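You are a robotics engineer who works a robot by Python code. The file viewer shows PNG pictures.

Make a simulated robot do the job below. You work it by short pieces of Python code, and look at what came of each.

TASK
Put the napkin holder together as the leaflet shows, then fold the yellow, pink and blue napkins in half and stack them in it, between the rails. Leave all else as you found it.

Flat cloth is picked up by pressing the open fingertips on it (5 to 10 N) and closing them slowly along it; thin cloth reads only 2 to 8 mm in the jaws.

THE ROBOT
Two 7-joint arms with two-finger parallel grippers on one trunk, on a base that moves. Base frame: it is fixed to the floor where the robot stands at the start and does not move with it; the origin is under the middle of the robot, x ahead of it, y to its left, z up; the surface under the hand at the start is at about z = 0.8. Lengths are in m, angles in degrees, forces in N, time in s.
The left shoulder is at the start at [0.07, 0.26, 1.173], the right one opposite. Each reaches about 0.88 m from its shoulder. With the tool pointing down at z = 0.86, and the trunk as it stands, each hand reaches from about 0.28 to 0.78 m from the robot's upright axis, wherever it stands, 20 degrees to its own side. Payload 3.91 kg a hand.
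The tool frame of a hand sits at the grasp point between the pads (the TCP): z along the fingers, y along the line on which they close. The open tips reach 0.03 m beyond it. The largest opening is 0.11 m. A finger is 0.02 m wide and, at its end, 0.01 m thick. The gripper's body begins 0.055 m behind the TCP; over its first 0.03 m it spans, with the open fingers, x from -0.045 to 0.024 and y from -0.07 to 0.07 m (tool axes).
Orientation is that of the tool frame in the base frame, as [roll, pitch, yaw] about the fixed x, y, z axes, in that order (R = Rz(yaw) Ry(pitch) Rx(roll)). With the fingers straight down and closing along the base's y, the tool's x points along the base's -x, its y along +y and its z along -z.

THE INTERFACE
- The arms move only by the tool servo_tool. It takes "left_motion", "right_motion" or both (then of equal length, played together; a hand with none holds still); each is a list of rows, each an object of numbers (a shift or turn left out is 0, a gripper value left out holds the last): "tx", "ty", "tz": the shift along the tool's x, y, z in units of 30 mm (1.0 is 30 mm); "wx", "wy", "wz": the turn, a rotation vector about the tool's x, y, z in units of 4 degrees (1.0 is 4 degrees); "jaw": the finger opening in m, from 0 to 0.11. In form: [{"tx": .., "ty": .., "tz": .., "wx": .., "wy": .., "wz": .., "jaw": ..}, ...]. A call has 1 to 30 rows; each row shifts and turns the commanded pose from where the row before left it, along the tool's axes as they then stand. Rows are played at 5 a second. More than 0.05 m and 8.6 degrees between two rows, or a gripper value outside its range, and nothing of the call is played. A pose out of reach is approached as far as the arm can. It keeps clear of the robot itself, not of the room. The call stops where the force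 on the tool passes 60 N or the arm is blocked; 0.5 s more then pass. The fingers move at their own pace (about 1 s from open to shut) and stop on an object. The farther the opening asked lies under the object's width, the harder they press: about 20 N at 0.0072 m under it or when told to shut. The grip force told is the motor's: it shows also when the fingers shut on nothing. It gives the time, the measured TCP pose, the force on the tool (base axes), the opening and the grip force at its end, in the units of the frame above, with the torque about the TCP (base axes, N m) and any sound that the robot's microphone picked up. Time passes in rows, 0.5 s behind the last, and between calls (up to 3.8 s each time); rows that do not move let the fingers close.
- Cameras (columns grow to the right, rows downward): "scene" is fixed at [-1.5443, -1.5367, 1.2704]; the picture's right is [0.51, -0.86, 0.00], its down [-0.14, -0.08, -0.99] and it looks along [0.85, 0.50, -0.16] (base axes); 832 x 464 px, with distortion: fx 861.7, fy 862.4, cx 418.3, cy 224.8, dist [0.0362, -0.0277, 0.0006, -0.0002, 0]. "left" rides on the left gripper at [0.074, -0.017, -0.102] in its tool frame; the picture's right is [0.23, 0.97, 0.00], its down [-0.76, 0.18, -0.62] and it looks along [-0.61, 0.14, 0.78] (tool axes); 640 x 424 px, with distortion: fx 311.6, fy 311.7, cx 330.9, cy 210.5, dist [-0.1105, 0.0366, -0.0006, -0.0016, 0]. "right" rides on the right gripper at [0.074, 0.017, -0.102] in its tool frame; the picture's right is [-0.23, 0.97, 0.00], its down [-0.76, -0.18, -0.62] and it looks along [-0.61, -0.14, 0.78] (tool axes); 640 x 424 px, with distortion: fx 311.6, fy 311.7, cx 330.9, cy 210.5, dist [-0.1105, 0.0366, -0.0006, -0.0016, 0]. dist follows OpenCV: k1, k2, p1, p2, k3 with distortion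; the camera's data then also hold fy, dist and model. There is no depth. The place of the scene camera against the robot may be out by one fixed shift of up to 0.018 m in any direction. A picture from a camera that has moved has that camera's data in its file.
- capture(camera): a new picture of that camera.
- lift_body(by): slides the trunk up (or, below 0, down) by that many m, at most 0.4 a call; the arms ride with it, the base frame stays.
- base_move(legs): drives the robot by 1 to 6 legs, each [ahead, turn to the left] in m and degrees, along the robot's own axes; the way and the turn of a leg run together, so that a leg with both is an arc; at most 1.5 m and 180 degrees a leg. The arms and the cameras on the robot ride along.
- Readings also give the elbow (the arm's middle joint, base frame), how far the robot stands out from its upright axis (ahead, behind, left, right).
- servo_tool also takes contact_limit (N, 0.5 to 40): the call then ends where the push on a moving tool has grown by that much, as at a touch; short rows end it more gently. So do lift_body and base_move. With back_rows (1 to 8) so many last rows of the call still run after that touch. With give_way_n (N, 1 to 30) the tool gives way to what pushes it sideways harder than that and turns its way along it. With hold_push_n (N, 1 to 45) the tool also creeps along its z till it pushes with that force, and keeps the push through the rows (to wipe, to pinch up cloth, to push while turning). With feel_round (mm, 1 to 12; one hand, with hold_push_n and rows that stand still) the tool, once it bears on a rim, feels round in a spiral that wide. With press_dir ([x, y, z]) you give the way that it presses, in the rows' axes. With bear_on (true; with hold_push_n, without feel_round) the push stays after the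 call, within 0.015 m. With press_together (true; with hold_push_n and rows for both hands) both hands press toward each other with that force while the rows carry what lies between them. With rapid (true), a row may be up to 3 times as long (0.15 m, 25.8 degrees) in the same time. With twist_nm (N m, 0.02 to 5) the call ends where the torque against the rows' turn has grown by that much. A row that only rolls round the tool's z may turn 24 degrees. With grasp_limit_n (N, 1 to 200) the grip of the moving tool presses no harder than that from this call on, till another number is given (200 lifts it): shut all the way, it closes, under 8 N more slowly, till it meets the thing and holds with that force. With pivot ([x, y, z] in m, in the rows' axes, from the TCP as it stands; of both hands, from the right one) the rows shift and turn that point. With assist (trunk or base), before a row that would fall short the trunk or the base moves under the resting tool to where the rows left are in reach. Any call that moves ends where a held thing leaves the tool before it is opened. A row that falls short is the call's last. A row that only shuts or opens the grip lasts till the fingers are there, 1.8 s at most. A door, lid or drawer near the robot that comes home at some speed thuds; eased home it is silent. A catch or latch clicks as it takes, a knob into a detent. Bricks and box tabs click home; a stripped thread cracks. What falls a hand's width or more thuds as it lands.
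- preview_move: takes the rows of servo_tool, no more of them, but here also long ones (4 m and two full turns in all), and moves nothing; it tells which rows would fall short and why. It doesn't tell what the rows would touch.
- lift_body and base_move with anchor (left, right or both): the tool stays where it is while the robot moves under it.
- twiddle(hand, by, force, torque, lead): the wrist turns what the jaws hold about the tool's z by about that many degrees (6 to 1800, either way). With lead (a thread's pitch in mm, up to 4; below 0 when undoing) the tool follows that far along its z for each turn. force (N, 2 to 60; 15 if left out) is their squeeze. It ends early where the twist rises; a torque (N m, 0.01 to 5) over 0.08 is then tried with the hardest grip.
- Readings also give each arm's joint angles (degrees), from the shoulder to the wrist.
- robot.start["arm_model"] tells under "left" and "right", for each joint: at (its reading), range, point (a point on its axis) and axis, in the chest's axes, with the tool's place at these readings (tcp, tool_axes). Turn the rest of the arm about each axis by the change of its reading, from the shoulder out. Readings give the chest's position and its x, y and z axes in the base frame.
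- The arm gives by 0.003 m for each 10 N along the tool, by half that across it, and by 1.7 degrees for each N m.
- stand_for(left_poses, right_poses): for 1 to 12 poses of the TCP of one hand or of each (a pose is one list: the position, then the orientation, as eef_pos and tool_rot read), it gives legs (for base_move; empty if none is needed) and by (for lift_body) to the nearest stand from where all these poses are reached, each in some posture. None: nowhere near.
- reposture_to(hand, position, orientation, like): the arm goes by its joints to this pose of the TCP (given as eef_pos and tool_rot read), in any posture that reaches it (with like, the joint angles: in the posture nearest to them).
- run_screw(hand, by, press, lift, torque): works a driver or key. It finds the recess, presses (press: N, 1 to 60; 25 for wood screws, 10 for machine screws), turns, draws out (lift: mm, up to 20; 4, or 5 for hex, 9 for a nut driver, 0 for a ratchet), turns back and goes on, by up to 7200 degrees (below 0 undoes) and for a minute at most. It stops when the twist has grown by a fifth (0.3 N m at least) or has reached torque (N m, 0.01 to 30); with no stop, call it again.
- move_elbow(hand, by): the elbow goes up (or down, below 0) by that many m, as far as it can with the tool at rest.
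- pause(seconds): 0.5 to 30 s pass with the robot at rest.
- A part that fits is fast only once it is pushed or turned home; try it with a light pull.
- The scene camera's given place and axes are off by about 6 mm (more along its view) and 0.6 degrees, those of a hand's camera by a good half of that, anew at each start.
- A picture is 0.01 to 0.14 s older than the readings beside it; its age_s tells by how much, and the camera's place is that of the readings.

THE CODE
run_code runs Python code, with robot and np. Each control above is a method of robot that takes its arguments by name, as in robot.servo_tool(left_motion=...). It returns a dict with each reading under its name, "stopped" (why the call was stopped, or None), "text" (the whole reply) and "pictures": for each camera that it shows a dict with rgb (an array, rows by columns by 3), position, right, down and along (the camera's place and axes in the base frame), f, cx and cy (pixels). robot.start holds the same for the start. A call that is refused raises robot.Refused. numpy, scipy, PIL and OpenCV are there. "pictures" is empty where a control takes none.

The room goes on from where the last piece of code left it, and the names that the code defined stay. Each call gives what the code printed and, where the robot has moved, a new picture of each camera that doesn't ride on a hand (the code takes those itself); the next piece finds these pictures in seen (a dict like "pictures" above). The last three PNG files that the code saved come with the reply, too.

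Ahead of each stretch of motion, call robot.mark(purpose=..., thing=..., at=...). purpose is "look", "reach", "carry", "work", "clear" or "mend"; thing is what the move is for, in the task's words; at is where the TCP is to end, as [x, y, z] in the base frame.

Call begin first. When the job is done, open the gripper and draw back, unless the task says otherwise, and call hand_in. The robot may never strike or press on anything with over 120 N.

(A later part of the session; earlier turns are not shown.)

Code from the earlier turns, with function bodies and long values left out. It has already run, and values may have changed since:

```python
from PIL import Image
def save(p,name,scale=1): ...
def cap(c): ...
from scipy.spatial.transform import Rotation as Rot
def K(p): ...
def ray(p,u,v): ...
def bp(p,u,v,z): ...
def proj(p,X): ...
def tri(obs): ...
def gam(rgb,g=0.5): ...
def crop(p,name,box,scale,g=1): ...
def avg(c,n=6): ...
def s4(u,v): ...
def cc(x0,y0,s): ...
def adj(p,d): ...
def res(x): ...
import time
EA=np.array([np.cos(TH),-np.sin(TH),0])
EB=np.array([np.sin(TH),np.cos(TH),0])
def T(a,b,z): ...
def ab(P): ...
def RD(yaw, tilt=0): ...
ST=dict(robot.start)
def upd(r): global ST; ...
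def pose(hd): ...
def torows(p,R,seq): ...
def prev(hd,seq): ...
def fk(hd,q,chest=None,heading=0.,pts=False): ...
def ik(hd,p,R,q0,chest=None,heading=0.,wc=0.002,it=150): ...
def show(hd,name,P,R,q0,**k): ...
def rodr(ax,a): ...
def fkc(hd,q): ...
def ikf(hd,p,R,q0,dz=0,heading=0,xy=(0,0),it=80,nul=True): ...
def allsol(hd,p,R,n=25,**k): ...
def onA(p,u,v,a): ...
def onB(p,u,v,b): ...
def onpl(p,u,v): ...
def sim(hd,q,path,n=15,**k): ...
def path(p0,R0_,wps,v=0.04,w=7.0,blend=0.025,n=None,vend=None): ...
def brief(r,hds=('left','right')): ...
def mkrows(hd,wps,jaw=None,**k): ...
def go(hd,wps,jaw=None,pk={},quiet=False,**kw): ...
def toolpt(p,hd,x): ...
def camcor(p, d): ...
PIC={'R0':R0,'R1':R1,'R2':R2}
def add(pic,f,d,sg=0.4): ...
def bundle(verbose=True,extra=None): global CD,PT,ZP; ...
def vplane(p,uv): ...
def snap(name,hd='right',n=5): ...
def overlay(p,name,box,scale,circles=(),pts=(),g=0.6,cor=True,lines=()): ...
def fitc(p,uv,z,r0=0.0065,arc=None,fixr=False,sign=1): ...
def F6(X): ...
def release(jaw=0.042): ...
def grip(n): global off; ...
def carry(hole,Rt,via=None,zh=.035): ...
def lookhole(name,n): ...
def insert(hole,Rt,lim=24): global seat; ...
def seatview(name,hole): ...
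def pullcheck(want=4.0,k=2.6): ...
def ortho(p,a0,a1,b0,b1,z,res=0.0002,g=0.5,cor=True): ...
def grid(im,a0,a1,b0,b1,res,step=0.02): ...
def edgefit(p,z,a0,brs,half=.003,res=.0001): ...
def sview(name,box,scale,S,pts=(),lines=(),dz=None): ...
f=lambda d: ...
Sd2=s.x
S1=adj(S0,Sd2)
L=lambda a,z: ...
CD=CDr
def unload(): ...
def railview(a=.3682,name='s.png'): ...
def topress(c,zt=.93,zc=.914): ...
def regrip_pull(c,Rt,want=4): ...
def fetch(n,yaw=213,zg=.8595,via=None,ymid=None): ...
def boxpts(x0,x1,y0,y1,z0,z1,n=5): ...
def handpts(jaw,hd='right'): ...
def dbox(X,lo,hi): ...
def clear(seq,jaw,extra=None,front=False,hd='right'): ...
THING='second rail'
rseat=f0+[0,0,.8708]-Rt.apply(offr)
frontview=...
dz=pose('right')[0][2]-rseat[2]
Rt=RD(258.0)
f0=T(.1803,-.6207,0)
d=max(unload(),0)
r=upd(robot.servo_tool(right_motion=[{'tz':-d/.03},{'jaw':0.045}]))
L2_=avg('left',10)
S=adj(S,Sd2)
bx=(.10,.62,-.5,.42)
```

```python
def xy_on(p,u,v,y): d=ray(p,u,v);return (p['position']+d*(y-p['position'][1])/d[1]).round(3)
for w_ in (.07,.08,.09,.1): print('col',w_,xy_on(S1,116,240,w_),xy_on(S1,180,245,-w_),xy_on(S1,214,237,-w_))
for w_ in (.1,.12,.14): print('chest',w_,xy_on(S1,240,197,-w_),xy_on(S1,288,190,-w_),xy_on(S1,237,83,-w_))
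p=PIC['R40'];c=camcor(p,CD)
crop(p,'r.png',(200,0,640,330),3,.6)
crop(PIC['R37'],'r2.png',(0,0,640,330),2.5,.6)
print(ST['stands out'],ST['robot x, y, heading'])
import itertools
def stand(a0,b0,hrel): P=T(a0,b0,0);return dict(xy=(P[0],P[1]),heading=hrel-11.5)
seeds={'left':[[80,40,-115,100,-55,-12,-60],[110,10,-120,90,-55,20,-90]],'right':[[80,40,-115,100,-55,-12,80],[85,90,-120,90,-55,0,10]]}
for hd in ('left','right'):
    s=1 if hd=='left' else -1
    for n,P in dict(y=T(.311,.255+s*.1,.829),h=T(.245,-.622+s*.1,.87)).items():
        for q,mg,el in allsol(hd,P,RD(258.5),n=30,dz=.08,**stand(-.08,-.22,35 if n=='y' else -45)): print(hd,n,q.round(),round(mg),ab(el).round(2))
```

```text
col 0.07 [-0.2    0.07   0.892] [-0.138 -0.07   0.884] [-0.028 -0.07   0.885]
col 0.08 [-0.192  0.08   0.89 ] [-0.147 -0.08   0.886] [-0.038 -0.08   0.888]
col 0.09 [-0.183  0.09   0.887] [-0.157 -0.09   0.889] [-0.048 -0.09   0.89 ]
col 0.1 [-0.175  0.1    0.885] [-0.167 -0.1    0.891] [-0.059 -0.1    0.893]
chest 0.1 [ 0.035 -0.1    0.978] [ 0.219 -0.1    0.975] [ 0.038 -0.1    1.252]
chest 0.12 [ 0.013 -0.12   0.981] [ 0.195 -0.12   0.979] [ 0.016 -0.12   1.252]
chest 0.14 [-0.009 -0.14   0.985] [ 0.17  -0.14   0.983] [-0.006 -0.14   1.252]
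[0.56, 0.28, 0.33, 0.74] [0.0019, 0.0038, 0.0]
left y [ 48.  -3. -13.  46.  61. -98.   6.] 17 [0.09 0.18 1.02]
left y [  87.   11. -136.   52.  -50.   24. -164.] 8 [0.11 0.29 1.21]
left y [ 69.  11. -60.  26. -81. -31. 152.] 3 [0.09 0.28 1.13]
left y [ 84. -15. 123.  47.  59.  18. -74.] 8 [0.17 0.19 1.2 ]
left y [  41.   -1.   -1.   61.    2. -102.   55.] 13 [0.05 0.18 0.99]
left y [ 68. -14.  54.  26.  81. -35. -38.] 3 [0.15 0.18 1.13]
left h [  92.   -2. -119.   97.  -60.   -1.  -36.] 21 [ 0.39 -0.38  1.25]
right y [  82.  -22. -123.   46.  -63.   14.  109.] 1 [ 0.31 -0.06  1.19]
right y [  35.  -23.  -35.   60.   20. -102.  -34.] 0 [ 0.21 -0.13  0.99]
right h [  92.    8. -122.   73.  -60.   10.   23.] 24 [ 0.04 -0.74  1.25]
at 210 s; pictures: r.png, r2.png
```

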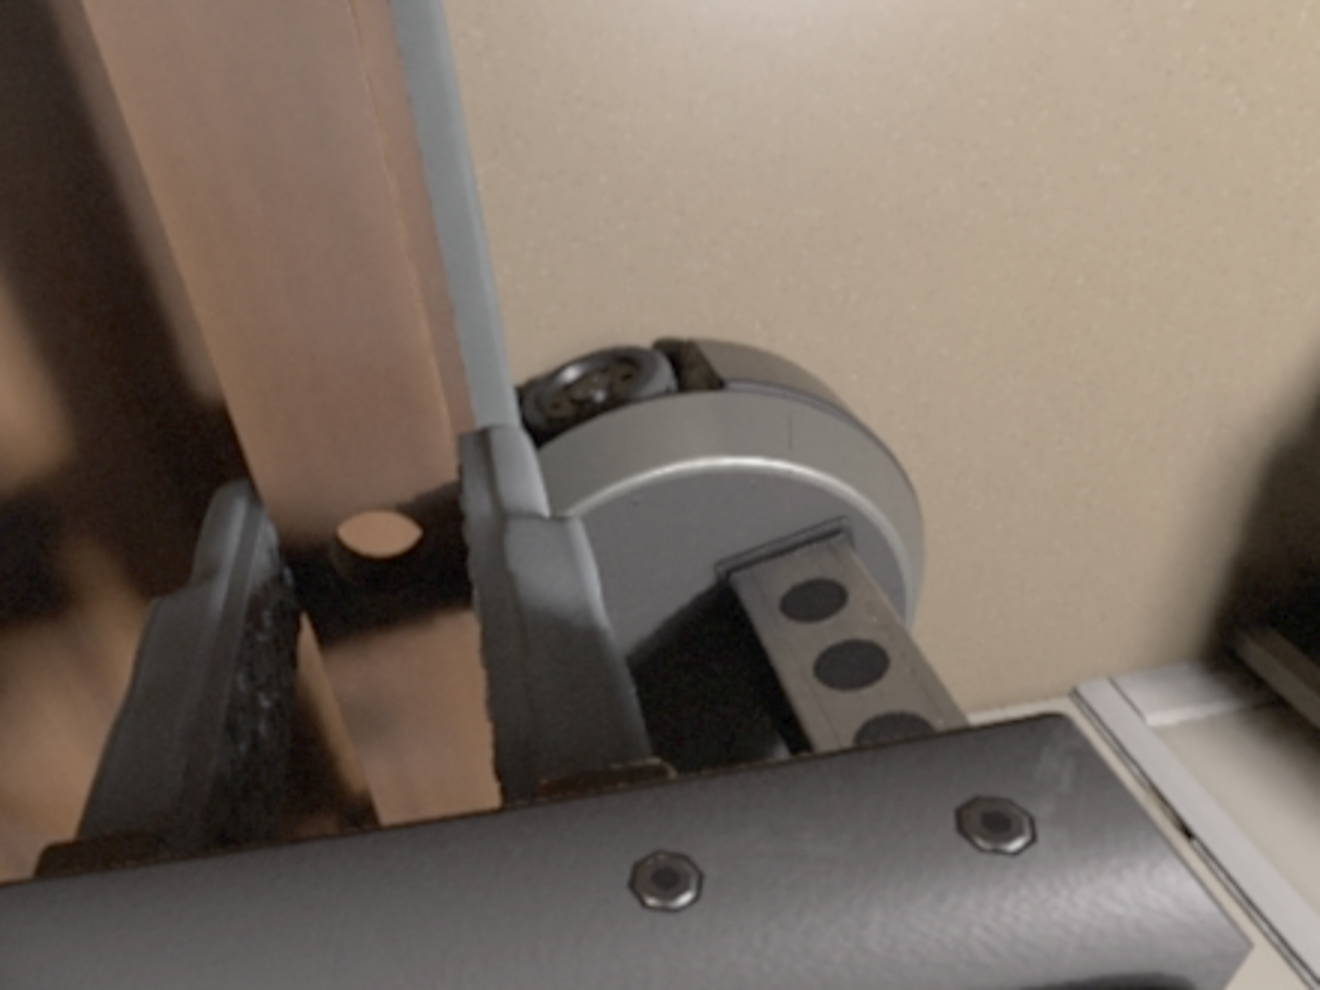

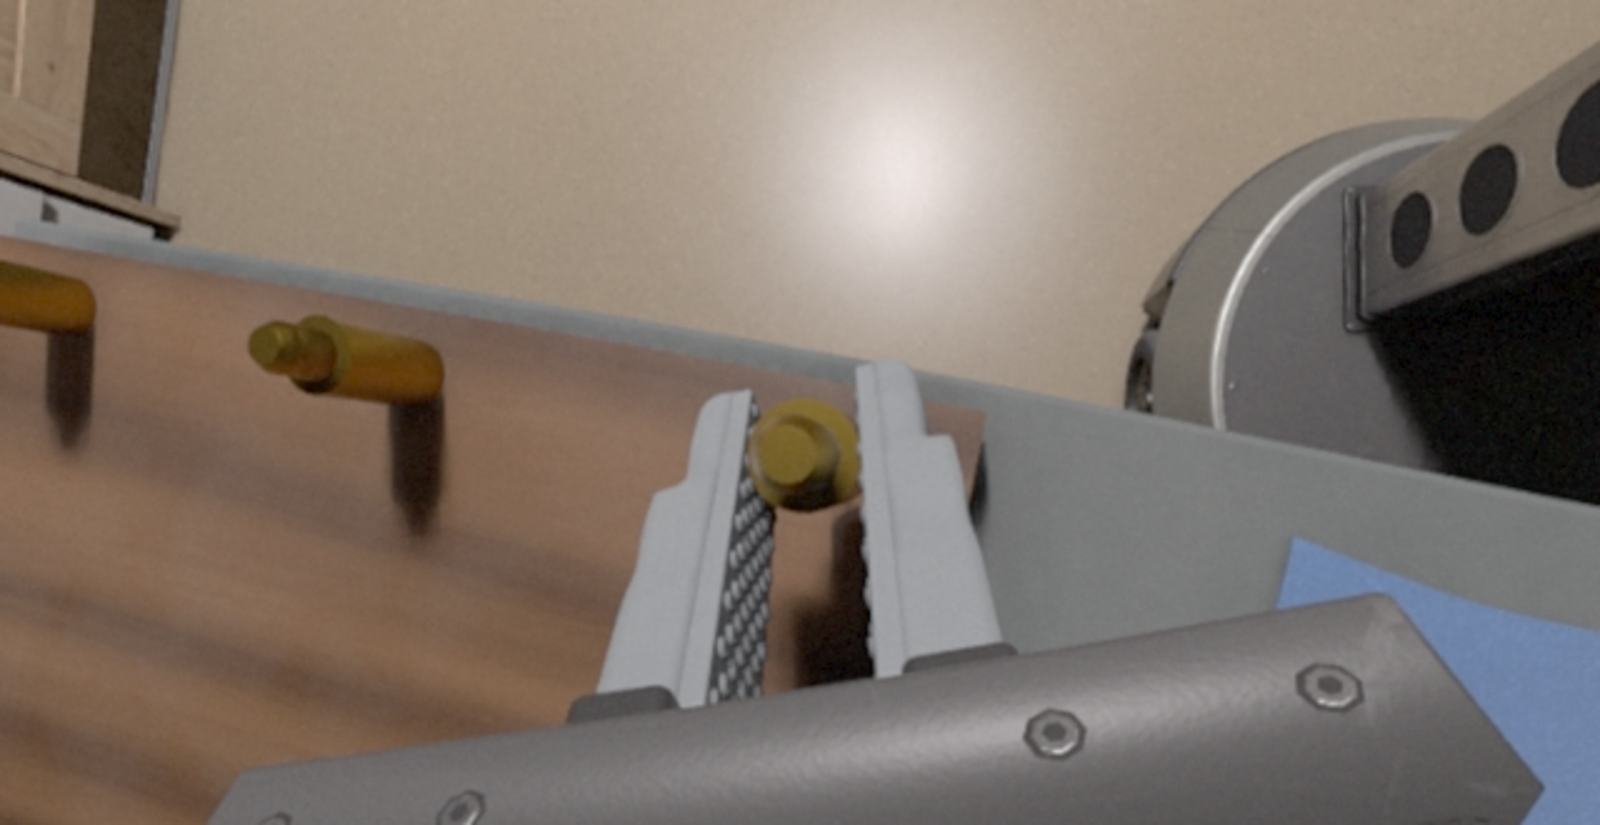

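```python
def RL(yaw=258.5,lean=0):
    # lean>0: hand body leans toward the robot (-a), about the table's long axis
    return Rot.from_rotvec(-EB*np.radians(lean))*RD(yaw)
print(ab(RL(258.5,30).apply([0,0,1])))
def segd(p1,p2,q1,q2):
    s=np.linspace(0,1,9)[:,None];A=p1+(p2-p1)*s;B=q1+(q2-q1)*s
    return np.linalg.norm(A[:,None]-B[None],axis=2).min()
def armclear(P,k,dz):
    H=rodr([0,0,1],np.radians(k['heading']));c=np.array([*k['xy'],1.1729+dz]);s=np.linspace(0,1,8)[:,None]
    X=np.r_[P[2]+(P[3]-P[2])*s[2:],P[3]+(P[5]-P[3])*s,P[6][None]];Xc=(X-c)@H
    ch=dbox(Xc,(-.05,-.125,-.195),(.185,.125,.085)).min()-.055
    Y=np.c_[X@EA,X@EB,X[:,2]]
    return ch,min(.428-Y[:,1].max(),.609-Y[:,0].max())-.06
def both(PL,PR,RLf,RRt,k,dz,qs=None):
    qs=qs or (np.array([90,10,-122,85,-58,5,-90.]),np.array([88,10,-120,85,-58,5,70.]))
    ql,el,ml,Pl=ikf('left',PL,RLf,qs[0],dz=dz,it=40,**k);qr,er,mr,Pr=ikf('right',PR,RRt,qs[1],dz=dz,it=40,**k)
    cl_,wl=armclear(Pl,k,dz);cr_,wr=armclear(Pr,k,dz)
    aa=min(segd(Pl[i],Pl[j],Pr[m],Pr[n]) for i,j in((1,3),(3,5)) for m,n in((1,3),(3,5)))-.11
    return dict(ql=ql,qr=qr,err=max(el,er),mg=min(ml,mr,ql[3]-25,qr[3]-25),chest=min(cl_,cr_),wall=min(wl,wr),aa=aa,Pl=Pl,Pr=Pr)
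STN=dict(y=(.311,.255,.829,0),p=(.309,-.002,.829,0),b=(.306,-.262,.829,0),h1=(.35,-.622,.97,0),h2=(.225,-.622,.872,28))
def score(n,k,dz):
    a,b,z,ln=STN[n];o=both(T(a,b+.1,z),T(a,b-.1,z),RL(258.5,ln),RL(258.5,ln),k,dz)
    return (-99 if o['err']>.001 else min(o['mg'],o['chest']*500,o['aa']*500,o['wall']*1500+5)),o
t=time.time();best=[]
for a0,b0,dz in itertools.product((-.08,-.03,.02),(-.12,-.18,-.24),(.05,.12)):
    res={}
    for n,hs in dict(y=(20,30,40,50,60),p=(0,15,30),b=(-20,-5,10),h=(-30,-40,-50,-60,-70)).items():
        sc2=[(min(score(m,stand(a0,b0,h_),dz)[0] for m in(('h1','h2') if n=='h' else (n,))),h_) for h_ in hs];res[n]=max(sc2)
    print(a0,b0,dz,{n:(round(v[0]),v[1]) for n,v in res.items()})
print(time.time()-t)
```

```text
[ 0.5        0.        -0.8660254]
-0.08 -0.12 0.05 {'y': (11, 40), 'p': (24, 15), 'b': (24, -20), 'h': (-99, -30)}
-0.08 -0.12 0.12 {'y': (14, 40), 'p': (24, 15), 'b': (24, -20), 'h': (-99, -30)}
-0.08 -0.18 0.05 {'y': (11, 40), 'p': (23, 30), 'b': (24, -5), 'h': (-99, -30)}
-0.08 -0.18 0.12 {'y': (9, 40), 'p': (24, 30), 'b': (24, -5), 'h': (-99, -30)}
-0.08 -0.24 0.05 {'y': (3, 40), 'p': (25, 30), 'b': (24, -5), 'h': (1, -50)}
-0.08 -0.24 0.12 {'y': (-99, 60), 'p': (25, 30), 'b': (24, -5), 'h': (0, -50)}
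-0.03 -0.12 0.05 {'y': (16, 50), 'p': (21, 15), 'b': (20, -20), 'h': (-99, -30)}
-0.03 -0.12 0.12 {'y': (12, 50), 'p': (23, 15), 'b': (23, -20), 'h': (-99, -30)}
-0.03 -0.18 0.05 {'y': (13, 40), 'p': (18, 30), 'b': (17, -5), 'h': (-99, -30)}
-0.03 -0.18 0.12 {'y': (11, 40), 'p': (23, 30), 'b': (22, -5), 'h': (-99, -30)}
-0.03 -0.24 0.05 {'y': (4, 40), 'p': (23, 30), 'b': (17, -5), 'h': (-99, -30)}
-0.03 -0.24 0.12 {'y': (2, 40), 'p': (24, 30), 'b': (22, -5), 'h': (-99, -30)}
0.02 -0.12 0.05 {'y': (9, 60), 'p': (15, 15), 'b': (16, -20), 'h': (-99, -30)}
0.02 -0.12 0.12 {'y': (8, 60), 'p': (20, 15), 'b': (20, -20), 'h': (-99, -30)}
0.02 -0.18 0.05 {'y': (12, 50), 'p': (14, 30), 'b': (8, -5), 'h': (-99, -30)}
0.02 -0.18 0.12 {'y': (9, 50), 'p': (21, 30), 'b': (18, -5), 'h': (-99, -30)}
0.02 -0.24 0.05 {'y': (6, 50), 'p': (17, 30), 'b': (10, -5), 'h': (-99, -30)}
0.02 -0.24 0.12 {'y': (4, 50), 'p': (18, 30), 'b': (19, -5), 'h': (-99, -30)}
8.763782501220703
at 210 s; pictures: none, as the robot has not moved
```

```python
STN.update(h3=(.235,-.622,.862,0),h4=(.23,-.622,.868,15),h5=(.35,-.622,.95,0))
for a0,b0,dz in [(-.03,-.18,.05),(-.03,-.18,.12),(-.03,-.26,.1),(-.03,-.35,.12),(-.1,-.35,.12)]:
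  for h_ in (-35,-50,-65):
    out=[]
    for n in('h5','h3','h4','h2'):
        s,o=score(n,stand(a0,b0,h_),dz);out.append(round(s))
    print(a0,b0,dz,h_,out,round(o['err'],3),o['ql'].round(),o['qr'].round(),round(o['chest'],3),round(o['aa'],3))
```

```text
-0.03 -0.18 0.05 -35 [10, 0, -99, -99] 0.067 [  89.  -23. -111.   88.  -84.  -16.  -33.] [  93.   54. -122.  114.  -35.  -19.   15.] 0.022 0.142
-0.03 -0.18 0.05 -50 [12, 16, 4, -99] 0.013 [  94.  -23. -120.   92.  -84.   -5.  -15.] [  93.   31. -122.  100.  -33.  -10.   15.] 0.023 0.095
-0.03 -0.18 0.05 -65 [-99, 8, 18, 6] 0.0 [ 101.  -17. -131.  108.  -73.    1.    5.] [  93.    9. -122.   82.  -31.    1.   12.] 0.042 0.09
-0.03 -0.18 0.12 -35 [9, 0, -99, -99] 0.062 [  74.  -23. -111.   76.  -84.  -29.  -43.] [  83.   51. -122.  106.  -26.  -20.    8.] 0.017 0.138
-0.03 -0.18 0.12 -50 [7, 16, 4, -99] 0.013 [  82.  -23. -123.   82.  -84.  -14.  -20.] [  84.   29. -122.   92.  -27.  -12.    9.] 0.022 0.096
-0.03 -0.18 0.12 -65 [-99, 4, 16, 7] 0.0 [  89.  -16. -133.   98.  -76.   -7.    1.] [  84.    7. -122.   74.  -29.   -0.    5.] 0.045 0.09
-0.03 -0.26 0.1 -35 [20, 8, 0, -99] 0.046 [  84.  -23. -119.   97.  -84.  -20.  -22.] [  84.   46. -122.  119.  -31.  -33.   20.] 0.022 0.114
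-0.03 -0.26 0.1 -50 [13, 21, 7, -99] 0.006 [  88.  -23. -126.  105.  -84.  -12.    1.] [  86.   25. -122.  106.  -31.  -23.   20.] 0.023 0.09
-0.03 -0.26 0.1 -65 [-99, 9, 15, 5] 0.0 [  92.  -18. -134.  118.  -76.  -10.   20.] [  87.    6. -122.   90.  -31.  -12.   16.] 0.04 0.083
-0.03 -0.35 0.12 -35 [25, 15, 0, -99] 0.037 [  82.  -23. -127.  111.  -84.  -22.   -5.] [  79.   35. -122.  124.  -35.  -48.   33.] 0.022 0.096
-0.03 -0.35 0.12 -50 [9, 19, 8, -99] 0.013 [  83.  -23. -133.  120.  -84.  -18.   18.] [  82.   17. -122.  112.  -34.  -36.   30.] 0.023 0.081
-0.03 -0.35 0.12 -65 [-99, 6, 9, 1] 0.0 [  82.  -22. -139.  130.  -81.  -17.   41.] [  83.    1. -121.   99.  -34.  -25.   23.] 0.016 0.05
-0.1 -0.35 0.12 -35 [21, 24, 11, 0] 0.0 [  86.  -23. -132.  110.  -82.  -22.   -6.] [  82.   26. -122.  113.  -36.  -39.   37.] 0.023 0.09
-0.1 -0.35 0.12 -50 [-99, 15, 14, 5] 0.0 [  87.  -17. -138.  122.  -79.  -22.   14.] [  84.    8. -122.  100.  -34.  -28.   32.] 0.042 0.083
-0.1 -0.35 0.12 -65 [-99, -99, 8, 3] 0.0 [  84.  -11. -144.  133.  -80.  -25.   35.] [  78.   -6. -114.   83.  -39.  -20.   18.] 0.038 0.054
at 210 s; pictures: none, as the robot has not moved
```

```python
HW=.095
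def score(n,k,dz):
    a,b,z,ln=STN[n];o=both(T(a,b+HW,z),T(a,b-HW,z),RL(258.5,ln),RL(258.5,ln),k,dz)
    return (-99 if o['err']>.001 else min(o['mg'],(o['chest']+.01)*500,o['aa']*500,o['wall']*1500+5)),o
STN.update(h6=(.33,-.622,1.01,0),y2=(.311,.22,.99,0))
for dz in (.06,.10,.15):
    r1=sorted([(round(min(score(n,stand(a0,b0,h_),dz)[0] for n in('y','y2'))),a0,b0,h_) for a0 in(-.16,-.12,-.08,-.04) for b0 in(-.06,-.10,-.14) for h_ in(25,32,39,46)],reverse=True)[:6]
    r2=sorted([(round(min(score(n,stand(a0,b0,h_),dz)[0] for n in('h6','h5','h3','h4'))),a0,b0,h_) for a0 in(-.14,-.10,-.06,-.02) for b0 in(-.24,-.30,-.36) for h_ in(-25,-35,-45,-55)],reverse=True)[:10]
    print(dz,'Y',r1);print('   H',r2)
```

```text
0.06 Y [(17, -0.08, -0.14, 39), (17, -0.12, -0.1, 39), (17, -0.16, -0.1, 32), (15, -0.04, -0.14, 46), (15, -0.08, -0.1, 46), (13, -0.12, -0.14, 39)]
   H [(14, -0.14, -0.36, -35), (12, -0.14, -0.3, -35), (10, -0.1, -0.36, -35), (9, -0.06, -0.3, -45), (9, -0.06, -0.36, -45), (9, -0.14, -0.36, -25), (7, -0.02, -0.24, -55), (7, -0.1, -0.3, -35), (7, -0.14, -0.24, -35), (6, -0.02, -0.3, -55)]
0.1 Y [(15, -0.08, -0.14, 39), (15, -0.12, -0.1, 39), (15, -0.16, -0.1, 32), (13, -0.04, -0.14, 46), (13, -0.08, -0.1, 46), (12, -0.12, -0.14, 32)]
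   H [(13, -0.14, -0.36, -35), (12, -0.14, -0.3, -35), (11, -0.1, -0.36, -35), (10, -0.06, -0.36, -45), (9, -0.06, -0.3, -45), (9, -0.14, -0.36, -25), (7, -0.06, -0.24, -45), (7, -0.1, -0.3, -35), (7, -0.14, -0.24, -35), (6, -0.02, -0.24, -55)]
0.15 Y [(12, -0.08, -0.14, 39), (10, -0.04, -0.14, 46), (10, -0.12, -0.14, 32), (9, -0.08, -0.1, 46), (9, -0.12, -0.1, 39), (5, -0.16, -0.1, 32)]
   H [(13, -0.14, -0.3, -35), (12, -0.1, -0.36, -35), (12, -0.14, -0.36, -35), (10, -0.06, -0.3, -45), (10, -0.06, -0.36, -45), (10, -0.14, -0.36, -25), (8, -0.06, -0.24, -45), (8, -0.1, -0.3, -35), (6, -0.06, -0.36, -35), (6, -0.1, -0.36, -25)]
at 210 s; pictures: none, as the robot has not moved
```

```python
def arc(st,legs,n=10):
    a,b,h_=st;out=[(a,b,h_)]
    for d,tn in legs:
        for i in range(n):
            hm=np.radians(h_+tn/n/2);a+=d/n*np.cos(hm);b+=d/n*np.sin(hm);h_+=tn/n;out.append((a,b,h_))
    return out
def ride(P,R,s0,s1):
    Z=Rot.from_euler('z',s1[2]-s0[2],degrees=True);return T(s1[0],s1[1],0)+Z.apply(P-T(s0[0],s0[1],0)),Z*R
def sim2(hd,q,seq,st,dz):
    k=stand(*st);mg=99;ch=9;wl=9;er=0;eb=-9
    for P,R in seq:
        q,e,m,Pp=ikf(hd,P,R,q,dz=dz,nul=False,**k);c_,w_=armclear(Pp,k,dz);mg=min(mg,m);ch=min(ch,c_);wl=min(wl,w_);er=max(er,e)
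    print(' ',hd,q.round(),'err',round(er,3),'mg',round(mg),'chest',round(ch,3),'wall',round(wl,3),'elbow',ab(Pp[3]).round(2));return q,Pp
s0=(0,0,11.5)
for legs,dz in [([(-.03,27),(-.15,0)],.08),([(-.02,42),(-.165,-16)],.08),([(-.02,50),(-.16,-23)],.1)]:
    tr=arc(s0,legs);s1=tr[-1];print(legs,np.round(s1,3))
    for hd,sg in(('left',1),('right',-1)):
        P,R=pose(hd);q=np.array(ST[hd+'_joint angles'])
        Pr,Rr_=ride(T(.29,.06+sg*HW,.98+.15-dz),RD(258.5),s1,s0)
        w=[(Pr,Rr_)] if hd=='left' else [(P+[0,0,.07],R),(T(.35,-.42,1.0),R),(Pr,Rr_)]
        print('  ready now',ab(Pr).round(3))
        q,Pp=sim2(hd,q,path(P,R,w),s0,.15)
        print('   ride wall',round(min(armclear(np.array([ride(x,R,s0,s)[0] for x in Pp])-[0,0,.15-dz],stand(*s),dz)[1] for s in tr),3))
        q,Pp=sim2(hd,q,path(T(.29,.06+sg*HW,.98),RD(258.5),[(T(.311,.255+sg*HW,.87),RD(258.5)),(T(.311,.255+sg*HW,.829),RD(258.5))]),s1,dz)
```

```text
[(-0.03, 27), (-0.15, 0)] [-0.144 -0.106 38.5  ]
  ready now [0.505 0.035 1.05 ]
  left [ 114.  -18. -132.   83.  -42.   28. -114.] err 0.0 mg 5 chest 0.031 wall 0.044 elbow [0.37 0.2  1.45]
   ride wall 0.036
  left [  87.  -11. -147.   45.  -42.   34. -146.] err 0.0 mg 0 chest 0.034 wall 0.018 elbow [0.09 0.3  1.21]
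  ready now [ 0.419 -0.134  1.05 ]
  right [ 94.  34. -98. 135. -84.  -1. 139.] err 0.005 mg 0 chest 0.163 wall 0.068 elbow [ 0.48 -0.36  1.34]
   ride wall -0.015
  right [  79.    8. -105.   79.  -71.   -7.  110.] err 0.0 mg 1 chest 0.111 wall 0.104 elbow [ 0.37 -0.05  1.17]
[(-0.02, 42), (-0.165, -16)] [-0.132 -0.128 37.5  ]
  ready now [0.503 0.069 1.05 ]
  left [ 114.  -14. -133.   87.  -42.   25. -115.] err 0.0 mg 9 chest 0.045 wall 0.046 elbow [0.37 0.23 1.45]
   ride wall -0.039
  left [  89.   -6. -147.   50.  -40.   32. -146.] err 0.0 mg 0 chest 0.047 wall 0.018 elbow [0.1  0.3  1.22]
  ready now [ 0.42  -0.101  1.05 ]
  right [ 94.  29. -97. 132. -83.  -1. 141.] err 0.007 mg 0 chest 0.157 wall 0.059 elbow [ 0.49 -0.32  1.34]
   ride wall -0.024
  right [  79.    2. -106.   73.  -71.   -5.  109.] err 0.0 mg 1 chest 0.096 wall 0.1 elbow [ 0.37 -0.05  1.17]
[(-0.02, 50), (-0.16, -23)] [-0.118 -0.133 38.5  ]
  ready now [0.494 0.072 1.03 ]
  left [ 112.  -13. -133.   89.  -41.   22. -115.] err 0.0 mg 10 chest 0.047 wall 0.055 elbow [0.38 0.23 1.44]
   ride wall -0.056
  left [  87.   -6. -147.   49.  -39.   30. -147.] err 0.0 mg 0 chest 0.049 wall 0.018 elbow [0.1  0.3  1.23]
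  ready now [ 0.408 -0.098  1.03 ]
  right [ 91.  27. -98. 133. -84.  -5. 144.] err 0.008 mg 0 chest 0.146 wall 0.056 elbow [ 0.49 -0.31  1.33]
   ride wall -0.024
  right [  77.    2. -106.   72.  -70.   -8.  109.] err 0.0 mg 0 chest 0.093 wall 0.087 elbow [ 0.37 -0.05  1.18]
at 210 s; pictures: none, as the robot has not moved
```

```python
def mk2(wl,wr,jaw=None,v=0.04,w=7.0,blend=0.025,n=None,p0=None):
    out={};S_={}
    if n is None: n=max(len(path(*pose(hd),w_,v=v,w=w,blend=blend)) for hd,w_ in(('left',wl),('right',wr)))
    for hd,w_ in(('left',wl),('right',wr)):
        p,R=pose(hd) if p0 is None else p0[hd];seq=path(p,R,w_,v=v,w=w,blend=blend,n=n);S_[hd]=seq
        js=jaw if isinstance(jaw,(list,tuple)) else [jaw]*n
        out[hd+'_motion']=torows(p,R,[(q,Q,j) for (q,Q),j in zip(seq,js)])
    return out,S_
def pv2(m):
    n=len(m['left_motion']);return robot.preview_move(**{k:v[:30] for k,v in m.items()})['text']
def run2(m,**kw):
    n=len(m['left_motion'])
    for i in range(0,n,30):
        r=upd(robot.servo_tool(**{k:v[i:i+30] for k,v in m.items()},**kw))
        if r['stopped']:break
    brief(r);return r
legs=[(-.03,27),(-.15,0)];tr=arc(s0,legs);s1=tr[-1]
Pl,Rl=ride(T(.29,.07+HW,1.06),RD(258.5),s1,s0)
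P,R=pose('right')
m,S_=mk2([(Pl,Rl)],[(P+[0,0,.06],R),(T(.24,-.60,1.06),RD(240))],jaw=0.06)
t=pv2(m);print(t)
for hd in('left','right'):
    q,Pp=sim2(hd,np.array(ST[hd+'_joint angles']),S_[hd],s0,.15)
    print('   ride wall',round(min(armclear(np.array([ride(x,R,s0,s)[0] for x in Pp]),stand(*s),.15)[1] for s in tr),3),clear([ride(*S_[hd][-1],s0,s) for s in tr],.06,hd=hd))
if 'every row' in t:
    robot.mark(purpose='reach',thing='yellow napkin',at=list(T(.311,.16,.829)))
    r=run2(m)
    for hd in('left','right'):
        Pp=fk(hd,ST[hd+'_joint angles'],ST['chest position'],0,True)[2]
        print('   ride wall',round(min(armclear(np.array([ride(x,R,s0,s)[0] for x in Pp]),stand(*s),.15)[1] for s in tr),3))
```

```text
every row is in reach
  left [ 115.  -17. -132.   83.  -43.   29. -115.] err 0.0 mg 6 chest 0.034 wall 0.039 elbow [0.37 0.21 1.45]
   ride wall 0.03 {'leaflet': 0.3402, 'wall': 0.0122, 'side': 0.1166, 'backrail': 0.4971, 'base': 0.5248, 'table': 0.231}
  right [ 73. 124. -86. 121. -77.   3.  28.] err 0.0 mg 7 chest 0.236 wall 0.309 elbow [ 0.01 -0.6   1.38]
   ride wall 0.09 {'leaflet': 0.0253, 'wall': 0.0729, 'side': 0.8034, 'backrail': 0.153, 'base': 0.205, 'table': 0.231}
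left abz [0.5096 0.0437 1.0598] rot [-180.0, -0.1, -128.7] F [-0.3, -0.1, 0.2] M [0.02, -0.06, -0.01] jaw 0.0602 0.0 q [109.9, -13.8, -123.0, 80.9, -54.9, 24.8, -121.9] elb [0.38 0.22 1.43]
right abz [ 0.2413 -0.6007  1.06  ] rot [179.8, 0.0, -120.0] F [0.3, 0.4, 0.2] M [-0.06, 0.04, 0.0] jaw 0.0595 0.1 q [63.5, 124.6, -83.6, 121.8, -69.1, 4.4, 28.8] elb [ 0.02 -0.6   1.41]
   left joints allow a turn about the tool's z of: [60.0, -300.0]
   right joints allow a turn about the tool's z of: [140.0, -200.0]
   chest position: [-0.0, -0.0004, 1.3209]
   ride wall 0.009
   ride wall 0.088
at 212 s; pictures: scene
```

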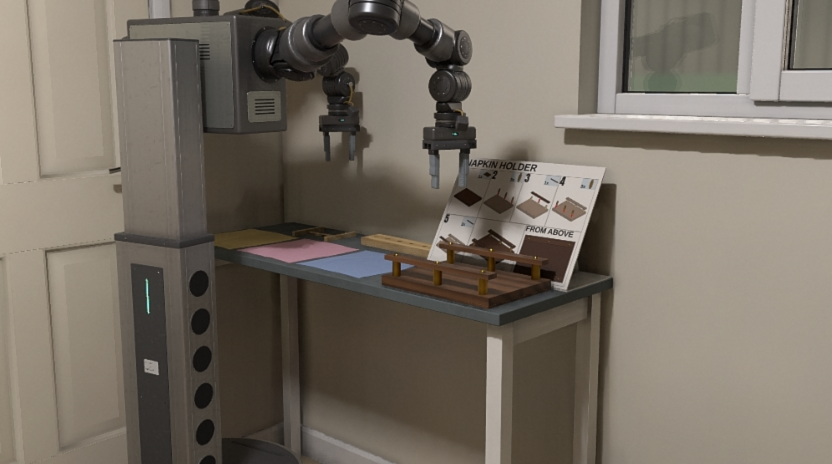

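```python
print(STN, HW, s0, s1, legs)
print({k:v for k,v in ST.items() if k not in('pictures','text')})
S=avg('scene',4);Image.fromarray(S['rgb']).resize((1664,928),Image.BICUBIC).save('scene.png')
```

```text
{'y': (0.311, 0.255, 0.829, 0), 'p': (0.309, -0.002, 0.829, 0), 'b': (0.306, -0.262, 0.829, 0), 'h1': (0.35, -0.622, 0.97, 0), 'h2': (0.225, -0.622, 0.872, 28), 'h3': (0.235, -0.622, 0.862, 0), 'h4': (0.23, -0.622, 0.868, 15), 'h5': (0.35, -0.622, 0.95, 0), 'h6': (0.33, -0.622, 1.01, 0), 'y2': (0.311, 0.22, 0.99, 0)} 0.095 (0, 0, 11.5) (np.float64(-0.14433207195369813), np.float64(-0.1059399194338033), 38.5) [(-0.03, 27), (-0.15, 0)]
{'stopped': None, 'clock': 211.7, 'left_eef_pos': [0.5081, -0.0588, 1.0598], 'left_tool_rot': [-180.0, -0.1, -128.7], 'left_wrist_force': [-0.3, -0.1, 0.2], 'left_moment': [0.02, -0.06, -0.01], 'left_grip_width': 0.0602, 'left_finger_force': 0.0, 'left_joint angles': [109.9, -13.8, -123.0, 80.9, -54.9, 24.8, -121.9], 'left_elbow': [0.415, 0.145, 1.428], 'right_eef_pos': [0.1167, -0.6367, 1.06], 'right_tool_rot': [179.8, 0.0, -120.0], 'right_wrist_force': [0.3, 0.4, 0.2], 'right_moment': [-0.06, 0.04, 0.0], 'right_grip_width': 0.0595, 'right_finger_force': 0.1, 'right_joint angles': [63.5, 124.6, -83.6, 121.8, -69.1, 4.4, 28.8], 'right_elbow': [-0.098, -0.589, 1.408], 'trunk travel left (down, up)': [-0.831, 0.109], 'robot x, y, heading': [0.0019, 0.0038, 0.0], 'stands out': [0.57, 0.28, 0.33, 0.72], 'chest position': [-0.0, -0.0004, 1.3209], 'chest axes': [[1.0, 0.0, 0.0], [0.0, 1.0, 0.0003], [0.0, -0.0003, 1.0]], 'arm_model': {'left': {'at': [133.87, -16.04, -136.63, 82.19, -32.45, 48.49, -163.82], 'range': [[-66.0, 170.0], [-23.0, 147.0], [-147.0, 147.0], [2.0, 144.0], [-84.0, 84.0], [-115.0, 115.0], [-172.0, 172.0]], 'point': [[0.0698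, 0.1881, 0.0], [0.0698, 0.2605, 0.0], [0.1485, 0.2291, 0.0756], [0.3433, 0.1355, 0.2318], [0.4693, -0.0307, 0.1254], [0.5251, -0.0468, 0.074], [0.5251, -0.0469, 0.019]], 'axis': [[0.0, -1.0, 0.0003], [-0.6932, 0.0002, 0.7208], [-0.6927, 0.2761, -0.6663], [0.6208, 0.6986, -0.3559], [-0.6364, 0.1839, -0.7491], [0.2782, 0.9605, -0.0005], [-0.0002, 0.0006, 1.0]], 'slides': [False, False, False, False, False, False, False], 'tcp': [0.5251, -0.047, -0.116], 'tool_axes': [[-1.0, -0.0005, -0.0002], [-0.0005, 1.0, -0.0006], [0.0002, -0.0006, -1.0]]}, 'right': {'at': [-15.64, 119.43, 8.52, 120.09, -67.52, 19.73, 130.33], 'range': [[-66.0, 170.0], [-23.0, 147.0], [-147.0, 147.0], [2.0, 144.0], [-84.0, 84.0], [-115.0, 115.0], [-172.0, 172.0]], 'point': [[0.0698, -0.1875, 0.0001], [0.0698, -0.2598, 0.0002], [0.0849, -0.3587, 0.0539], [0.1506, -0.5871, 0.1749], [0.3523, -0.4934, 0.1017], [0.3692, -0.5134, 0.0288], [0.3692, -0.5135, -0.0262]], 'axis': [[0.0, -1.0, 0.0003], [-0.963, 0.0001, 0.2695], [0.1324, -0.8708, 0.4734], [0.0895, 0.4862, 0.8693], [0.6094, -0.717, 0.3383], [0.7621, 0.6475, -0.0006], [0.0, -0.001, -1.0]], 'slides': [False, False, False, False, False, False, False], 'tcp': [0.3692, -0.5136, -0.1612], 'tool_axes': [[-1.0, -0.0004, 0.0], [-0.0004, 1.0, -0.001], [0.0, -0.001, -1.0]]}}, "left joints allow a turn about the tool's z of": [60.0, -300.0], "right joints allow a turn about the tool's z of": [140.0, -200.0], 'left_mean force': [-0.3, -0.25, 0.36], 'right_mean force': [0.45, 2.16, -2.04], 'stopped in row 9 (right hand)': "the force on the tool changed by as much as was asked; the commanded pose now lies on the row's line, as far along as the tool got", 'stopped in row 7 (right hand)': "the force on the tool changed by as much as was asked; the commanded pose now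 lies on the row's line, as far along as the tool got"}
at 212 s; pictures: scene.png
```

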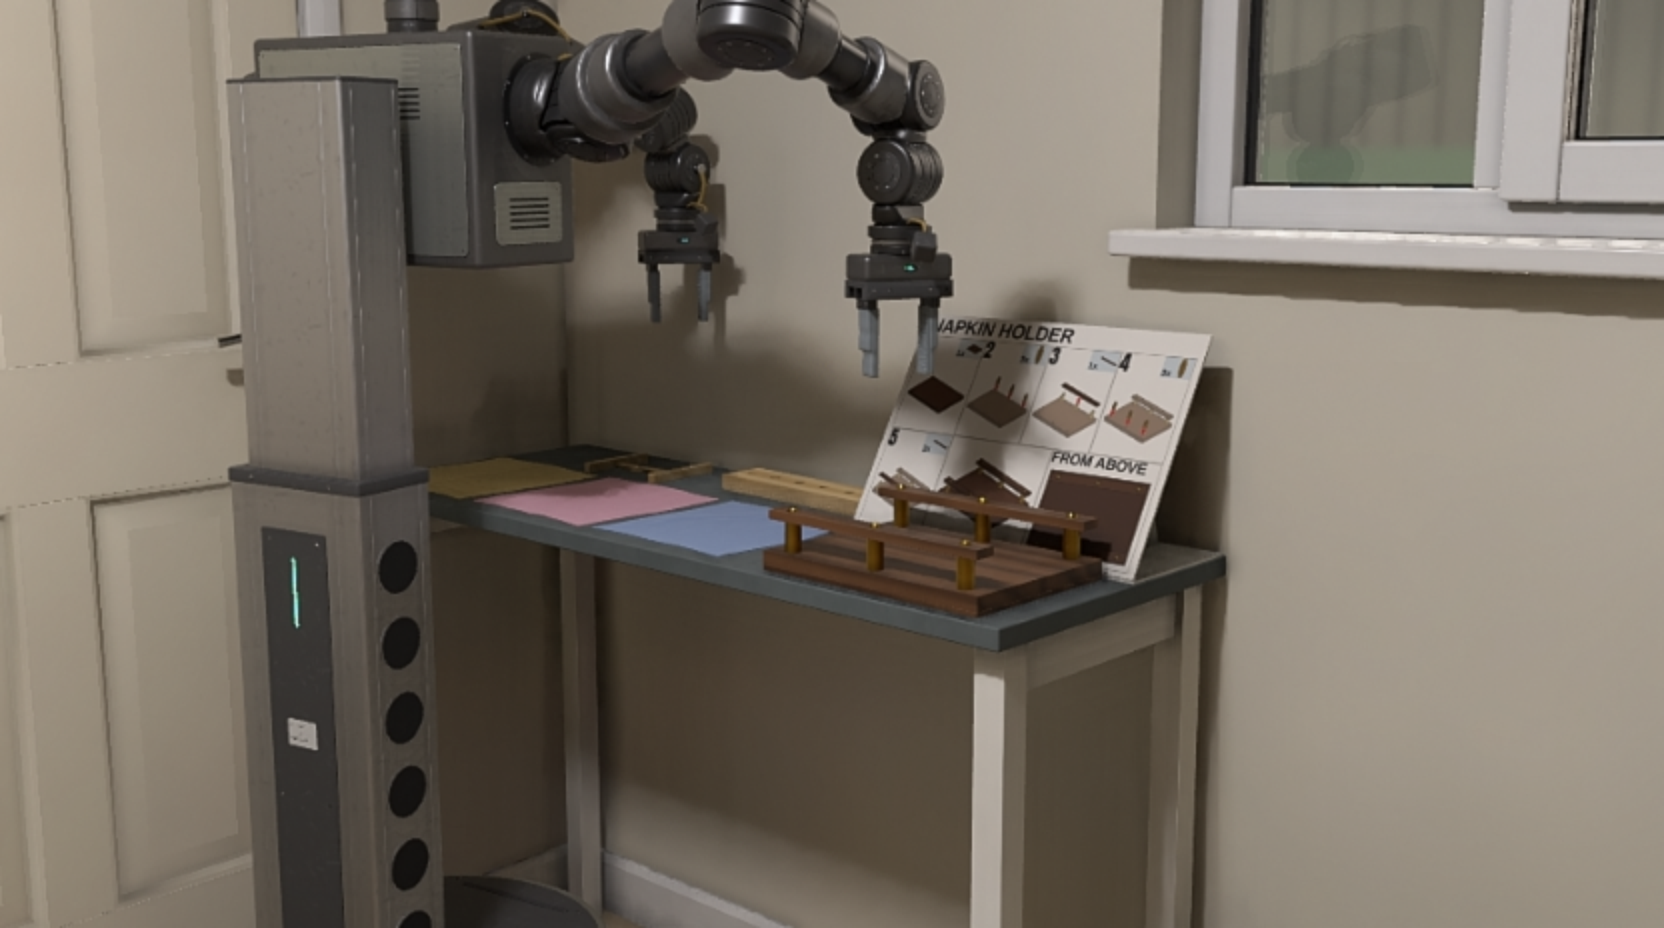

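```python
import time
def ridecheck(st,legs,dz,qs=None,n=12):
    qs=qs or {hd:ST[hd+'_joint angles'] for hd in('left','right')}
    out=dict(side=9,wall=9,leaf=9,base=9,sill=9,chesttable=9)
    for s in arc(st,legs,n):
        k=stand(*s);c=[*k['xy'],1.1729+dz]
        for hd in qs:
            p,Q,P,A=fk(hd,qs[hd],chest=c,heading=k['heading'],pts=True)
            u=np.linspace(0,1,8)[:,None];X=np.r_[P[2]+(P[3]-P[2])*u,P[3]+(P[5]-P[3])*u,P[6][None]];Y=np.c_[X@EA,X@EB,X[:,2]]
            out['side']=min(out['side'],.428-Y[:,1].max()-.06);out['wall']=min(out['wall'],.609-Y[:,0].max()-.06)
            out['sill']=min(out['sill'],dbox(Y,(.50,-2,1.13),(.7,-.66,1.19)).min()-.06)
            d=clear([(p,Rot.from_matrix(Q))],.06,hd=hd);out['leaf']=min(out['leaf'],d['leaflet']);out['wall']=min(out['wall'],d['wall']);out['side']=min(out['side'],d['side'])
        out['base']=min(out['base'],.41-s[1]-.28,np.hypot(s[0]-.18,s[1]-.35)-.28-.03,np.hypot(s[0]-.18,s[1]+.78)-.28-.03)
    return {k:round(float(v),3) for k,v in out.items()},np.round(s,3)
for lg in ([(-0.03,27),(-0.15,0)],[(-0.06,27),(-0.12,0)],[(-0.1,27),(-0.08,0)],[(-0.18,27)],[(-0.06,22),(-0.12,0)],[(-0.18,20)]):
    print(lg,ridecheck(s0,lg,.15))
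    st=arc(s0,lg)[-1]
    for dz in(0.04,0.08,0.12):
        sc,o=score('y',stand(*st),dz);print('   ',dz,round(sc,1),{k:round(float(o[k]),3) for k in('err','mg','chest','wall','aa')},o['ql'].round(),o['qr'].round())
```

```text
[(-0.03, 27), (-0.15, 0)] ({'side': 0.009, 'wall': 0.013, 'leaf': 0.026, 'base': 0.084, 'sill': 0.127, 'chesttable': 9.0}, array([-0.144, -0.106, 38.5  ]))
    0.04 14.6 {'err': 0.0, 'mg': 14.595, 'chest': 0.071, 'wall': 0.018, 'aa': 0.079} [  89.   -8. -131.   45.  -57.   27. -157.] [  92.    5. -121.   86.  -60.    4.  120.]
    0.08 11.9 {'err': 0.0, 'mg': 11.945, 'chest': 0.063, 'wall': 0.018, 'aa': 0.077} [  84.  -10. -135.   38.  -55.   29. -159.] [  86.    5. -120.   81.  -60.    1.  116.]
    0.12 3.0 {'err': 0.0, 'mg': 3.014, 'chest': 0.05, 'wall': 0.018, 'aa': 0.074} [  78.  -14. -143.   28.  -49.   34. -157.] [  80.    4. -119.   75.  -59.   -2.  112.]
[(-0.06, 27), (-0.12, 0)] ({'side': 0.021, 'wall': 0.013, 'leaf': 0.049, 'base': 0.084, 'sill': 0.134, 'chesttable': 9.0}, array([-0.148, -0.1  , 38.5  ]))
    0.04 14.5 {'err': 0.0, 'mg': 14.468, 'chest': 0.068, 'wall': 0.018, 'aa': 0.079} [  89.   -9. -131.   44.  -58.   27. -157.] [  92.    6. -121.   87.  -60.    4.  120.]
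    0.08 11.6 {'err': 0.0, 'mg': 11.644, 'chest': 0.06, 'wall': 0.018, 'aa': 0.077} [  83.  -11. -135.   37.  -55.   29. -158.] [  86.    6. -120.   82.  -60.    0.  116.]
    0.12 2.1 {'err': 0.0, 'mg': 2.137, 'chest': 0.047, 'wall': 0.018, 'aa': 0.074} [  77.  -15. -144.   27.  -49.   35. -157.] [  80.    5. -118.   76.  -59.   -3.  111.]
[(-0.1, 27), (-0.08, 0)] ({'side': 0.038, 'wall': 0.013, 'leaf': 0.081, 'base': 0.084, 'sill': 0.144, 'chesttable': 9.0}, array([-0.152, -0.092, 38.5  ]))
    0.04 13.2 {'err': 0.0, 'mg': 13.185, 'chest': 0.064, 'wall': 0.018, 'aa': 0.079} [  88.  -10. -131.   43.  -58.   28. -157.] [  92.    8. -121.   89.  -60.    3.  120.]
    0.08 10.5 {'err': 0.0, 'mg': 10.513, 'chest': 0.055, 'wall': 0.018, 'aa': 0.077} [  83.  -12. -136.   36.  -55.   30. -158.] [  86.    7. -120.   84.  -60.   -0.  116.]
    0.12 0.9 {'err': 0.0, 'mg': 0.931, 'chest': 0.043, 'wall': 0.018, 'aa': 0.074} [  77.  -16. -146.   26.  -48.   37. -155.] [  81.    7. -118.   78.  -59.   -3.  111.]
[(-0.18, 27)] ({'side': 0.071, 'wall': 0.013, 'leaf': 0.143, 'base': 0.084, 'sill': 0.172, 'chesttable': 9.0}, array([-0.162, -0.075, 38.5  ]))
    0.04 10.5 {'err': 0.0, 'mg': 10.451, 'chest': 0.056, 'wall': 0.018, 'aa': 0.079} [  88.  -13. -132.   40.  -58.   29. -156.] [  92.   10. -121.   91.  -60.    2.  119.]
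    0.08 7.6 {'err': 0.0, 'mg': 7.583, 'chest': 0.046, 'wall': 0.018, 'aa': 0.077} [  82.  -15. -138.   33.  -55.   32. -157.] [  87.   10. -120.   86.  -59.   -1.  115.]
    0.12 -99 {'err': 0.002, 'mg': -3.351, 'chest': 0.033, 'wall': 0.018, 'aa': 0.074} [  75.  -19. -147.   22.  -49.   38. -156.] [  81.    9. -118.   80.  -59.   -4.  111.]
[(-0.06, 22), (-0.12, 0)] ({'side': 0.041, 'wall': 0.013, 'leaf': 0.085, 'base': 0.084, 'sill': 0.137, 'chesttable': 9.0}, array([-0.155, -0.089, 33.5  ]))
    0.04 18.8 {'err': 0.0, 'mg': 18.78, 'chest': 0.092, 'wall': 0.015, 'aa': 0.08} [  90.   -0. -127.   54.  -59.   20. -153.] [  92.    1. -121.   82.  -60.    6.  116.]
    0.08 16.8 {'err': 0.0, 'mg': 16.786, 'chest': 0.086, 'wall': 0.018, 'aa': 0.08} [  85.   -2. -128.   48.  -57.   20. -155.] [  86.    1. -120.   77.  -60.    3.  112.]
    0.12 14.5 {'err': 0.0, 'mg': 14.538, 'chest': 0.076, 'wall': 0.018, 'aa': 0.08} [  80.   -5. -132.   40.  -54.   22. -157.] [  80.    0. -119.   71.  -60.   -0.  107.]
[(-0.18, 20)] ({'side': 0.093, 'wall': 0.013, 'leaf': 0.197, 'base': 0.084, 'sill': 0.198, 'chesttable': 9.0}, array([-0.167, -0.066, 31.5  ]))
    0.04 1.4 {'err': 0.0, 'mg': 21.634, 'chest': 0.094, 'wall': -0.002, 'aa': 0.08} [  90.    0. -125.   56.  -60.   18. -150.] [  92.    2. -121.   84.  -60.    5.  114.]
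    0.08 19.2 {'err': 0.0, 'mg': 19.171, 'chest': 0.088, 'wall': 0.01, 'aa': 0.08} [  85.   -2. -126.   50.  -58.   18. -153.] [  86.    2. -120.   78.  -60.    2.  110.]
    0.12 16.7 {'err': 0.0, 'mg': 16.695, 'chest': 0.078, 'wall': 0.018, 'aa': 0.08} [  80.   -4. -129.   42.  -55.   19. -155.] [  80.    1. -119.   72.  -60.   -1.  105.]
at 212 s; pictures: none, as the robot has not moved
```

```python
legs=[(-0.08,24),(-0.10,0)]
print(ridecheck(s0,legs,.15))
robot.mark(purpose='reach',thing='yellow napkin',at=list(map(float,T(0.311,0.35,0.87))))
r=upd(robot.base_move(legs=[list(l) for l in legs]));brief(r)
def stnow():
    x,y,h=ST['robot x, y, heading'];c=ST['chest position'];p=ab([c[0],c[1],0]);return (p[0],p[1],h+11.5),c[2]-1.1729
print(stnow(),ST['robot x, y, heading'],ST['chest position'],ST['chest axes'])
L=snap('y0L','left');Rr=snap('y0R','right')
Image.fromarray(np.hstack([gam(L['rgb'],.8),gam(Rr['rgb'],.8)])).save('hands.png')
```

```text
({'side': 0.041, 'wall': 0.013, 'leaf': 0.086, 'base': 0.084, 'sill': 0.141, 'chesttable': 9.0}, array([-0.154, -0.09 , 35.5  ]))
left abz [0.2995 0.1549 1.0593] rot [179.9, -0.2, -105.4] F [0.1, -0.2, 0.0] M [0.03, 0.0, 0.01] jaw 0.0602 0.0 q [109.9, -13.8, -123.0, 80.8, -54.9, 24.8, -122.0] elb [0.11 0.27 1.43]
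right abz [ 0.3066 -0.5433  1.0588] rot [179.7, 0.0, -96.6] F [0.2, 0.6, 0.1] M [-0.09, 0.01, -0.01] jaw 0.0595 0.0 q [63.6, 124.6, -83.9, 121.8, -68.9, 4.3, 28.6] elb [ 0.1  -0.63  1.41]
   chest position: [-0.1654, -0.0549, 1.3211]
((np.float64(-0.15113424654478108), np.float64(-0.08677332263628795), 34.9), 0.1481999999999999) [-0.1683, -0.0526, 23.4] [-0.1654, -0.0549, 1.3211] [[0.9185, 0.3954, -0.0016], [-0.3954, 0.9185, 0.0006], [0.0017, 0.0001, 1.0]]
at 215 s; pictures: scene, hands.png
```

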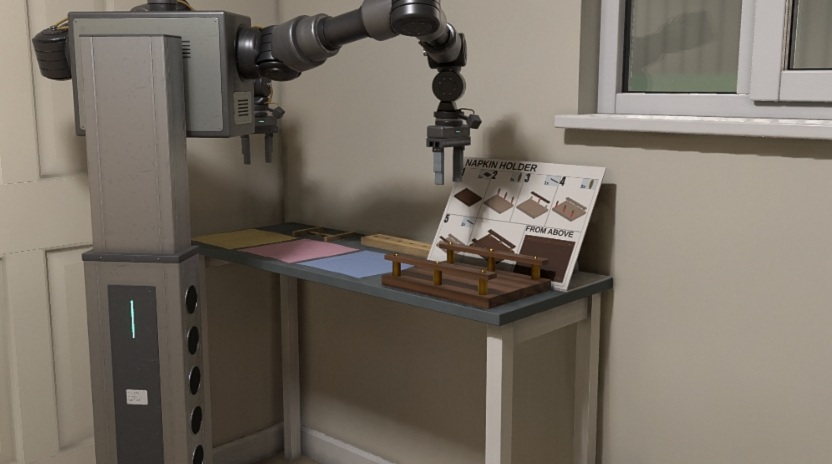

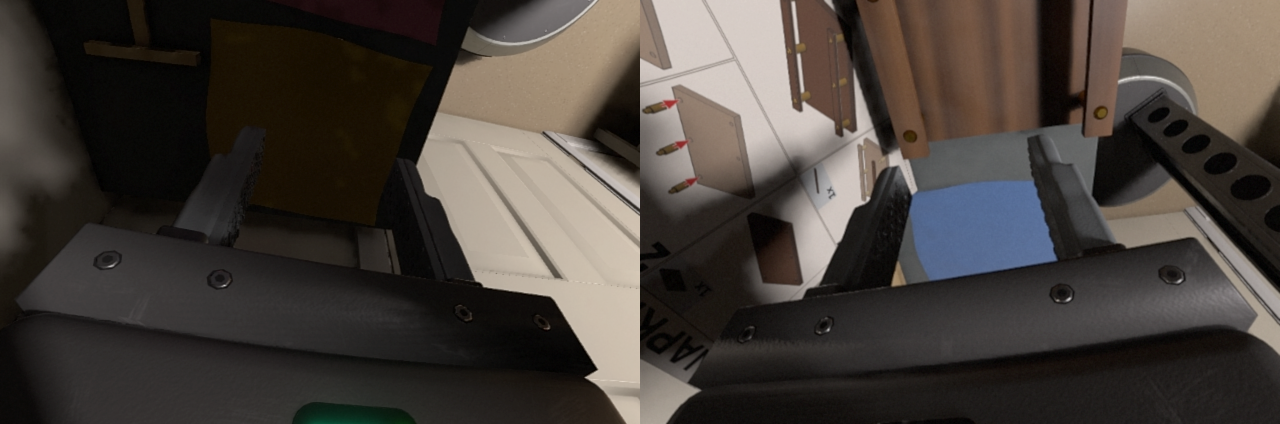

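```python
L=snap('y0L','left',10)
im=ortho(L,0.13,0.6,0.05,0.45,0.80,res=0.0005,g=.45,cor=False);Image.fromarray(grid(im,0.13,0.6,0.05,0.45,0.0005,0.02)).save('oy.png')
im=ortho(Rr,0.13,0.45,-0.65,-0.40,0.875,res=0.0004,g=.7);Image.fromarray(grid(im,0.13,0.45,-0.65,-0.40,0.0004,0.02)).save('oh.png')
```

```text
at 215 s; pictures: oy.png, oh.png
```

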